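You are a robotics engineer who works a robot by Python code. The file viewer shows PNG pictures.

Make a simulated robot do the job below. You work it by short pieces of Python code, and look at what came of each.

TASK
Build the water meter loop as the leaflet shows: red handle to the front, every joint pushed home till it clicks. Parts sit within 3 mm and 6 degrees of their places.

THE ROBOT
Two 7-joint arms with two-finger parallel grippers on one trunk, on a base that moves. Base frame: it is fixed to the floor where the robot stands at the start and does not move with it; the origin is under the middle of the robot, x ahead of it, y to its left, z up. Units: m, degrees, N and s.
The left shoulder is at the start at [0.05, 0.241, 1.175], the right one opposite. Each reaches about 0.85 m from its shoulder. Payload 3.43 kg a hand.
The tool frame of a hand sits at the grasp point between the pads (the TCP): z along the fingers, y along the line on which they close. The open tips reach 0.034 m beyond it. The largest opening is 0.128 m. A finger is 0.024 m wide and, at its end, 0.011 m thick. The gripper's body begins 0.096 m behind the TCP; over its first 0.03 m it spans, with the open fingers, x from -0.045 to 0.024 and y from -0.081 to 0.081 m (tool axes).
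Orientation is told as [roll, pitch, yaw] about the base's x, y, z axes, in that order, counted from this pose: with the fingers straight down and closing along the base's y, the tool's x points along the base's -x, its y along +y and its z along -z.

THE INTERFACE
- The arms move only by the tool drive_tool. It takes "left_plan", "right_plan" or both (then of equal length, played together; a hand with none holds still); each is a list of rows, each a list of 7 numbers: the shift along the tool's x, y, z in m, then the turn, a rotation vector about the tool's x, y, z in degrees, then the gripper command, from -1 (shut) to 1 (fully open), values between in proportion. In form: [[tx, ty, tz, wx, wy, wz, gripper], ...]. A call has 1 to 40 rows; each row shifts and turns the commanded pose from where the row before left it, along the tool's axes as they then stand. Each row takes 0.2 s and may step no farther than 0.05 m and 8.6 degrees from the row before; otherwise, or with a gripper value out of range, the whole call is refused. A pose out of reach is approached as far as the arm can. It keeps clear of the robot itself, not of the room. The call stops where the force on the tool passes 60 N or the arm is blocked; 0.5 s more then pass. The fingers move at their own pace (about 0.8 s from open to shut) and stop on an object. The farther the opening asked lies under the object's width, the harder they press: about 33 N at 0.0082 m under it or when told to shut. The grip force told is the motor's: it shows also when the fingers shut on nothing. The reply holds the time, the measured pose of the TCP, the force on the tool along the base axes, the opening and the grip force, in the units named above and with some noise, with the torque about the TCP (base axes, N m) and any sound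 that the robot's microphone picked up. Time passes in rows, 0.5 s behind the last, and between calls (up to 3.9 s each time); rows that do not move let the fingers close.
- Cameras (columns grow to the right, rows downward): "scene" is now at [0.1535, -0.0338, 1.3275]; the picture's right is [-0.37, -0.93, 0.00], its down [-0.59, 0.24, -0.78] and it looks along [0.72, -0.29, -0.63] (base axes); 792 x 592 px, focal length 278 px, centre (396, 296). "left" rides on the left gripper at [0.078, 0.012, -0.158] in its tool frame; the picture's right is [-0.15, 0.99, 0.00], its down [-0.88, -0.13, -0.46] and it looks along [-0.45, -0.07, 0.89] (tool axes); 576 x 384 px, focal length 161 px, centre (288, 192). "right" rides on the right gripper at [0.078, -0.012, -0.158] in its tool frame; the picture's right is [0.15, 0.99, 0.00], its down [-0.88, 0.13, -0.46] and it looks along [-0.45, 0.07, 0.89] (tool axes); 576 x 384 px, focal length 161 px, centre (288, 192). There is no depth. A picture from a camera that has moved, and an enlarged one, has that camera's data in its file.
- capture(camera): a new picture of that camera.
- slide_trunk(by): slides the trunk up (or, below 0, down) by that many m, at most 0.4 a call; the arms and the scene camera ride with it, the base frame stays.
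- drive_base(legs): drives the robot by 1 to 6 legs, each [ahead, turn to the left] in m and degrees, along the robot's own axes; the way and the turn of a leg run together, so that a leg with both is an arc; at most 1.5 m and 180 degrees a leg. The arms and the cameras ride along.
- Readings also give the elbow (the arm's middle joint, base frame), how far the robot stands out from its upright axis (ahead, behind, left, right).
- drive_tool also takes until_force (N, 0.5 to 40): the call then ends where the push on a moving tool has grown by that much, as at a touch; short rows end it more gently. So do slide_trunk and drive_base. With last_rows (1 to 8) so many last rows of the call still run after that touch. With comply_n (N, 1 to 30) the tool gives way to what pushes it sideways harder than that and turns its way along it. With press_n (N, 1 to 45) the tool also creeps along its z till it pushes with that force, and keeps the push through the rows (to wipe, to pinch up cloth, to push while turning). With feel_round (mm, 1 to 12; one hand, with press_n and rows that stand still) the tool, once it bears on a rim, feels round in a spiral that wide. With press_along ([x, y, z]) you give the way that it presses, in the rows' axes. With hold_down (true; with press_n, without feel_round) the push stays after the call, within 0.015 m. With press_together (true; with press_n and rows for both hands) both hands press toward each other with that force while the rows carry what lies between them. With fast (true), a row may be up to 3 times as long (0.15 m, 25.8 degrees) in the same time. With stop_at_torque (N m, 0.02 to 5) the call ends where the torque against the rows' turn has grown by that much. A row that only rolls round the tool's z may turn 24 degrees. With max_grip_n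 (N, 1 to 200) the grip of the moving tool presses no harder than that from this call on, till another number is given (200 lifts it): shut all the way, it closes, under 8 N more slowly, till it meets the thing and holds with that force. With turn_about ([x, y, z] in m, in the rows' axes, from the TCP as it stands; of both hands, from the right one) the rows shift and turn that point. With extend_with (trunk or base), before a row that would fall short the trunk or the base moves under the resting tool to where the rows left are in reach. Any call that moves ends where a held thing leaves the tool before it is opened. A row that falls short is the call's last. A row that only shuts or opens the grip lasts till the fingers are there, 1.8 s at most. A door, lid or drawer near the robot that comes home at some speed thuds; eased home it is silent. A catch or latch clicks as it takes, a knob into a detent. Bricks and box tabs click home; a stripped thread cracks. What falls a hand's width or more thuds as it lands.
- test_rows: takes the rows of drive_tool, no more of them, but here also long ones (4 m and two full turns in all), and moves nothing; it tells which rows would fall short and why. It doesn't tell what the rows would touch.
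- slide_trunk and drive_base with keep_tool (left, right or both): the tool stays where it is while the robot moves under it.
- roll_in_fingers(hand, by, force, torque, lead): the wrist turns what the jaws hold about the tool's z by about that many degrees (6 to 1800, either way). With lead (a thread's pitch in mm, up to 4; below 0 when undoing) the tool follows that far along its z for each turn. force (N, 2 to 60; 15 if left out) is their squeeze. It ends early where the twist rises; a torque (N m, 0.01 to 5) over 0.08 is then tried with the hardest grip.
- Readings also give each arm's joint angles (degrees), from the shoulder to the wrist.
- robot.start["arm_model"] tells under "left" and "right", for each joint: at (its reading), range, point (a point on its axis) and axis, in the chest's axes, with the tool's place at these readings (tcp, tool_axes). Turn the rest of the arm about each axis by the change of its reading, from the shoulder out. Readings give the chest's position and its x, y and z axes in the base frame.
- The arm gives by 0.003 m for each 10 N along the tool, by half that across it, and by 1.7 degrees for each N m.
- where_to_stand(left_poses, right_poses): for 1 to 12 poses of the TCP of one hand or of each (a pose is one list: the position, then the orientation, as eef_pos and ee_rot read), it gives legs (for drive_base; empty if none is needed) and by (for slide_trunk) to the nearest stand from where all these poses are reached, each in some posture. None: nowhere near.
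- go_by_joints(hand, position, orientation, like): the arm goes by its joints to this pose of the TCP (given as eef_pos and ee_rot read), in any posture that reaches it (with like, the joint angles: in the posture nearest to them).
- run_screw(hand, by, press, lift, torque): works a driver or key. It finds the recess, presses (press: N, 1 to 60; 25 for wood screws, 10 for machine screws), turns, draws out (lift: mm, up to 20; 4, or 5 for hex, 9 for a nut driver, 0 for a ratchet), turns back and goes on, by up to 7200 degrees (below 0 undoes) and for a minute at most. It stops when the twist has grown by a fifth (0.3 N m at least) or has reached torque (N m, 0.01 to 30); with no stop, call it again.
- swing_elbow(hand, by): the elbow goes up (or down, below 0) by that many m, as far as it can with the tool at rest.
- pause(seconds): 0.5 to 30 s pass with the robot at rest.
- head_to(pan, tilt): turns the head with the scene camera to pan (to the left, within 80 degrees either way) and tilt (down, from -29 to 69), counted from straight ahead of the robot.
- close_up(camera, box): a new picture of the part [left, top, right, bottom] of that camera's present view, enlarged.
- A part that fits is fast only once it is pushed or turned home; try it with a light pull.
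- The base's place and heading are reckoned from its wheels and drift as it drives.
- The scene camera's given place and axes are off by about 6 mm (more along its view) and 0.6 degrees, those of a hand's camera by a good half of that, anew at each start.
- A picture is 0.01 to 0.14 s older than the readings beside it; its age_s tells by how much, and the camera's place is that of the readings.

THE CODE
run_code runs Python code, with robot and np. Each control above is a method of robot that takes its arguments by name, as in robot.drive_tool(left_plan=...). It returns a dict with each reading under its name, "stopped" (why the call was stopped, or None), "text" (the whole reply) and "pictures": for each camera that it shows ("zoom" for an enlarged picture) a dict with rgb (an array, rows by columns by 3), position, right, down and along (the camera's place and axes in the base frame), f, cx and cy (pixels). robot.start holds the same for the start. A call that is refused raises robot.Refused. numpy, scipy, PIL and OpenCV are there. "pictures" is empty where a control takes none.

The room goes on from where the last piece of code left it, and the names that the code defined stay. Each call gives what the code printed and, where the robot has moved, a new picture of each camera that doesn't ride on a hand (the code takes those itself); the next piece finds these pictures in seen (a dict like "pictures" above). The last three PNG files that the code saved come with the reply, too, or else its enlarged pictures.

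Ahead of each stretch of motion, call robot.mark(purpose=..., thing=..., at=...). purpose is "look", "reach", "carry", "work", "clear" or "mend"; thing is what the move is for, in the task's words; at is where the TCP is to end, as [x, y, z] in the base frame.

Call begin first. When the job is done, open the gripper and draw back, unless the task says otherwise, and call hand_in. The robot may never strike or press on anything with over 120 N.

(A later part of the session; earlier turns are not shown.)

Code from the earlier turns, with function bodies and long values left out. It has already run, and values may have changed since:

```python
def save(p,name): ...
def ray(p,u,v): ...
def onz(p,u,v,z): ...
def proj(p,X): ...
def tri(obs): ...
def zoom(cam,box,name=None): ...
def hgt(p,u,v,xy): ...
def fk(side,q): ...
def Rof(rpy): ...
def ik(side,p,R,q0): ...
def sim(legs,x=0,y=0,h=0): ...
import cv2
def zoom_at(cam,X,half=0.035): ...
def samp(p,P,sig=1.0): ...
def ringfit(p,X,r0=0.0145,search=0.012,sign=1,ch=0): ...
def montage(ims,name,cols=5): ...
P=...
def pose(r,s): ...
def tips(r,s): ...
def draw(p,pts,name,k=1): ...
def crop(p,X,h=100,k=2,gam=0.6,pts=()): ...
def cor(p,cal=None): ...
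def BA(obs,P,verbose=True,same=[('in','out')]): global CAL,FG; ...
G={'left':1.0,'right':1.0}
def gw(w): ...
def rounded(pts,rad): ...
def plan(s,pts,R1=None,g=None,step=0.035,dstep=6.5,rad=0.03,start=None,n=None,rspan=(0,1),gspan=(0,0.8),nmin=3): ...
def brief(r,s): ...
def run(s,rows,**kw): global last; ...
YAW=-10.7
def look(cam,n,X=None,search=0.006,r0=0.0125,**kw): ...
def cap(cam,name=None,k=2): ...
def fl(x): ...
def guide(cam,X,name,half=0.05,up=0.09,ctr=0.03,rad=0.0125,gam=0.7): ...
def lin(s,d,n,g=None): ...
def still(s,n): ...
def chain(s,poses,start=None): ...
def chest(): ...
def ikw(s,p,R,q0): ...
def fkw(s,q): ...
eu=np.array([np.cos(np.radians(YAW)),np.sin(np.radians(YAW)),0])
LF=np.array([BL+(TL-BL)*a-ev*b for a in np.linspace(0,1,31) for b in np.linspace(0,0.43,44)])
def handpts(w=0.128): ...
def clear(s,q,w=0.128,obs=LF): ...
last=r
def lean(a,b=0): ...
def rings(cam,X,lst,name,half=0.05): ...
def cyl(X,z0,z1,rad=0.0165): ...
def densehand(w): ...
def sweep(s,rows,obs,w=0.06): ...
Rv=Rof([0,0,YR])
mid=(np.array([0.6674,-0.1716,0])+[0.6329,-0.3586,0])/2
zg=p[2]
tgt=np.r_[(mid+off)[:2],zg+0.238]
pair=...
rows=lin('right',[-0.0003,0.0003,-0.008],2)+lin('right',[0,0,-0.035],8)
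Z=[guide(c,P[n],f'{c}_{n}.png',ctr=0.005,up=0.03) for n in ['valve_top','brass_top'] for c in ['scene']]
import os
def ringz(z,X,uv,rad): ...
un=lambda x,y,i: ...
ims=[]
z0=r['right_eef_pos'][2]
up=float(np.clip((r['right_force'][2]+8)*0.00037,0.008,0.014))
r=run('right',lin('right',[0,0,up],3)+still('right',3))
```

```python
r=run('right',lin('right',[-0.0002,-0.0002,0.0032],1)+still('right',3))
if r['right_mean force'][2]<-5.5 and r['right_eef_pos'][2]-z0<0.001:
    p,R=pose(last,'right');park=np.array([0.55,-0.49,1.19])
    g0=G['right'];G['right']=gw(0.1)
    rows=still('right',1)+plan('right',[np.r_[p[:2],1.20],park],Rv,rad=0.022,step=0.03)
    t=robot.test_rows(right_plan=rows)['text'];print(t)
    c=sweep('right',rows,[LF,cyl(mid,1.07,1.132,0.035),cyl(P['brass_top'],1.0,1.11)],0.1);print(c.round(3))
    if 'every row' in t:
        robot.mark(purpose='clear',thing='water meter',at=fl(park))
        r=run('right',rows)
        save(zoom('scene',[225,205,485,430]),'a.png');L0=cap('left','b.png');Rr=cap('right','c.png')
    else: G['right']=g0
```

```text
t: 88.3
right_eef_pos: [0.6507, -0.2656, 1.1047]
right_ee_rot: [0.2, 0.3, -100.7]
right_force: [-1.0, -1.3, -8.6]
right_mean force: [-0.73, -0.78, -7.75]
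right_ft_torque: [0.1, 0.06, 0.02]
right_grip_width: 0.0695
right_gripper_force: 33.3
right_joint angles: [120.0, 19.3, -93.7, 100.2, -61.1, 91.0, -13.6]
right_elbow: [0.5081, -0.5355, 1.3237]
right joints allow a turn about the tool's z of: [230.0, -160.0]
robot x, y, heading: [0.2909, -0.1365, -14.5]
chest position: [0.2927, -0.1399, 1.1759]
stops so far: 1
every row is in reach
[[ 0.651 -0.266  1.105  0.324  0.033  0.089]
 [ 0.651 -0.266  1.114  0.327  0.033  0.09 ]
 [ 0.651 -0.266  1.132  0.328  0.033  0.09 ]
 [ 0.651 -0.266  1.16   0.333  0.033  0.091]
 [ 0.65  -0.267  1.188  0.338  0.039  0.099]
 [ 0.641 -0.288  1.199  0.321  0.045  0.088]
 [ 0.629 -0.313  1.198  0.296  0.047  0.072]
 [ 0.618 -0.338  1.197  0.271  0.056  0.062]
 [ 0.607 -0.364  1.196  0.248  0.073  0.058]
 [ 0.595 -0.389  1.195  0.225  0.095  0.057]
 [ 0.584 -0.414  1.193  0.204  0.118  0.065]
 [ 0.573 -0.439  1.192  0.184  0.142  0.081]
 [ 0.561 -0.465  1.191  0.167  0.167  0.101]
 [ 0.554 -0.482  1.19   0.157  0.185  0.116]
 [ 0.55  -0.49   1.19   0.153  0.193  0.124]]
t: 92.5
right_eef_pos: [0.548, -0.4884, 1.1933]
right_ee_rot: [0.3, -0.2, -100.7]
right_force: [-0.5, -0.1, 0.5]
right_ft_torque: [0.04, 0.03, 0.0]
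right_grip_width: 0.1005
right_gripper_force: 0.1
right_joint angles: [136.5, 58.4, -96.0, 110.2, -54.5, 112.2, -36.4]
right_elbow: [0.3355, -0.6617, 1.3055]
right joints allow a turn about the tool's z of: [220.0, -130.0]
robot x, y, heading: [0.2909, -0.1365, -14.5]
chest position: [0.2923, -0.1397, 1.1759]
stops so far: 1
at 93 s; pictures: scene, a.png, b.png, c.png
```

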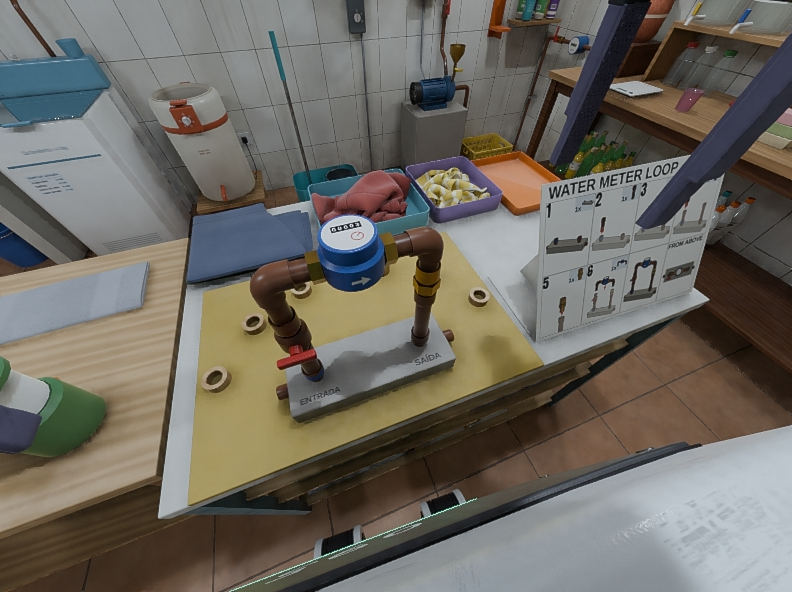

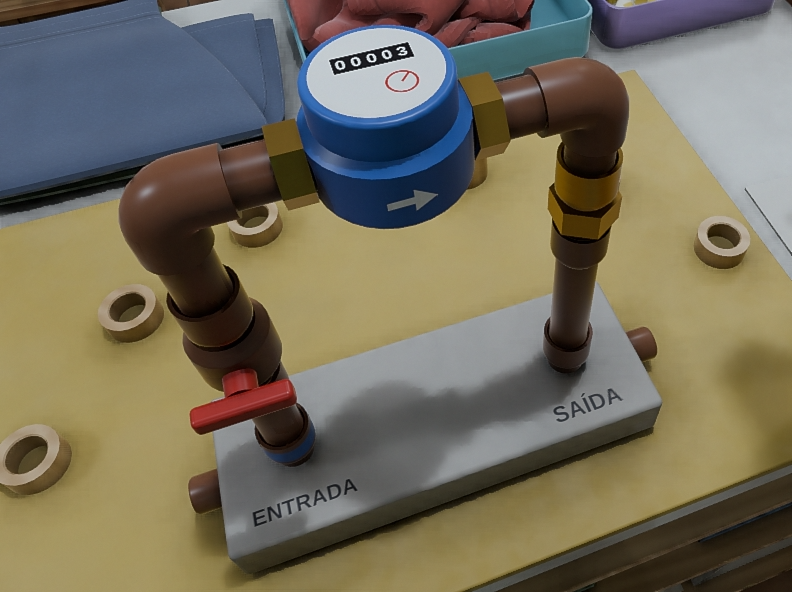

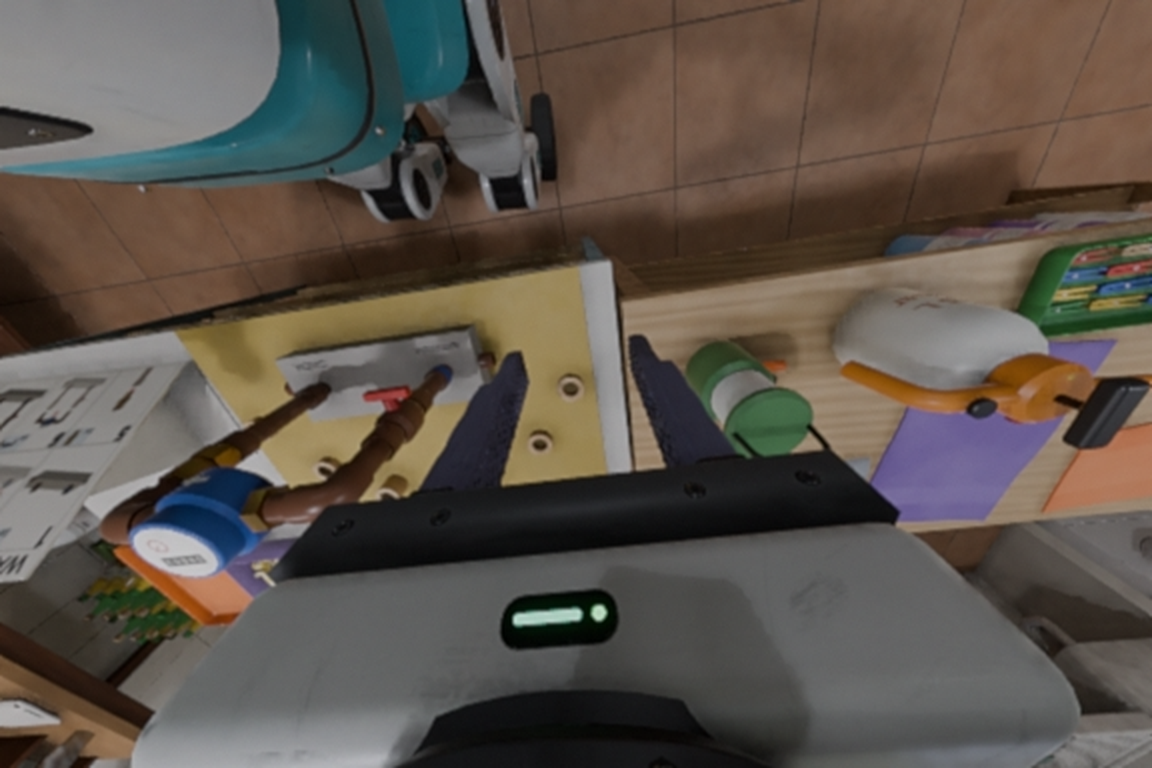

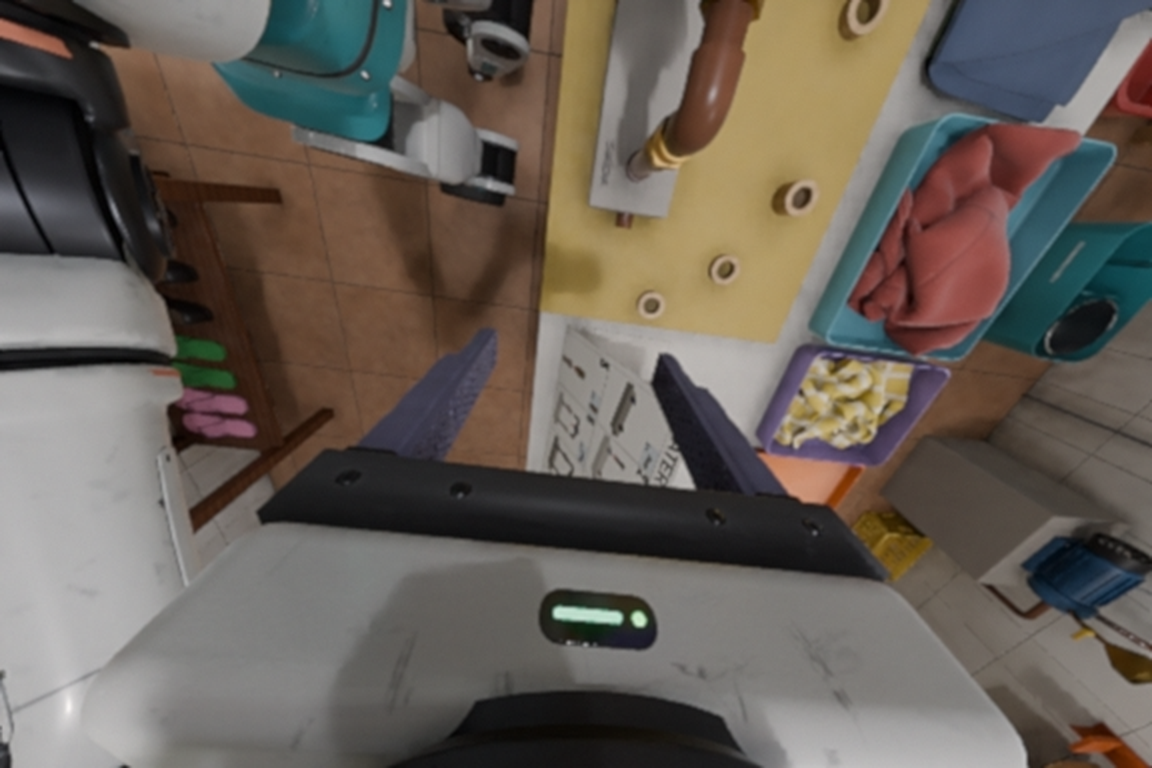

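```python
X=np.r_[mid[:2],1.131]
fs=[look(c,'meter',X,r0=0.025,sign=-1,search=0.008) for c in('scene','left')]
print(tri([(cor(f['p']),*f['uv']) for f in fs]),'sockets mid',(P['in']+P['out'])/2)
Hc=np.r_[P['in'][:2],0.98]-eu*0.035
z=zoom_at('scene',Hc,0.04);q=cor(z);im=z['rgb'].astype(float)
m=((im[...,0]>2.6*im[...,1])&(im[...,0]>40)).astype('uint8');n,lab,st,_=cv2.connectedComponentsWithStats(m);m=lab==1+st[1:,4].argmax()
xs=np.where(m.any(0))[0];xs=xs[int(len(xs)*.2):int(len(xs)*.85)]
E=np.array([onz(q,x+.5,np.where(m[:,x])[0].max()+1,0.976) for x in xs]);print('handle yaw',-np.degrees(np.arctan(np.polyfit(E[:,1],E[:,0],1)[0])),'block',YAW)
montage([f['vis'] for f in fs],'a.png');save(z,'b.png')
```

```text
scene meter [ 0.6511 -0.2651  1.131 ] 0.02615 0.05
left meter [ 0.6496 -0.2604  1.131 ] 0.02578 0.1
(array([ 0.6516, -0.2653,  1.1295]), [0.0008, 0.0008]) sockets mid [ 0.65   -0.2652  0.886 ]
handle yaw -10.526728957914099 block -10.7
at 93 s; pictures: a.png, b.png
```

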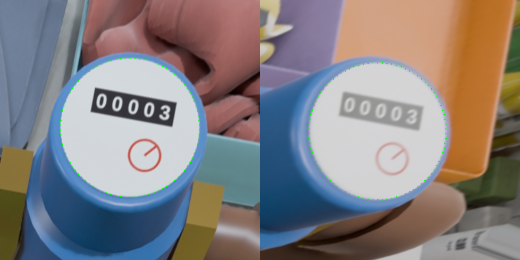

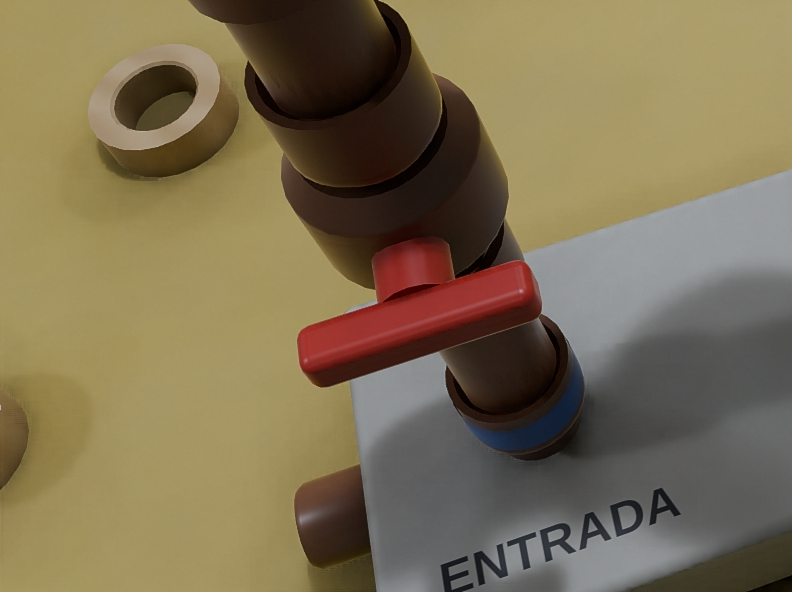

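Request:
hand_in()

```text
Handed in.
```

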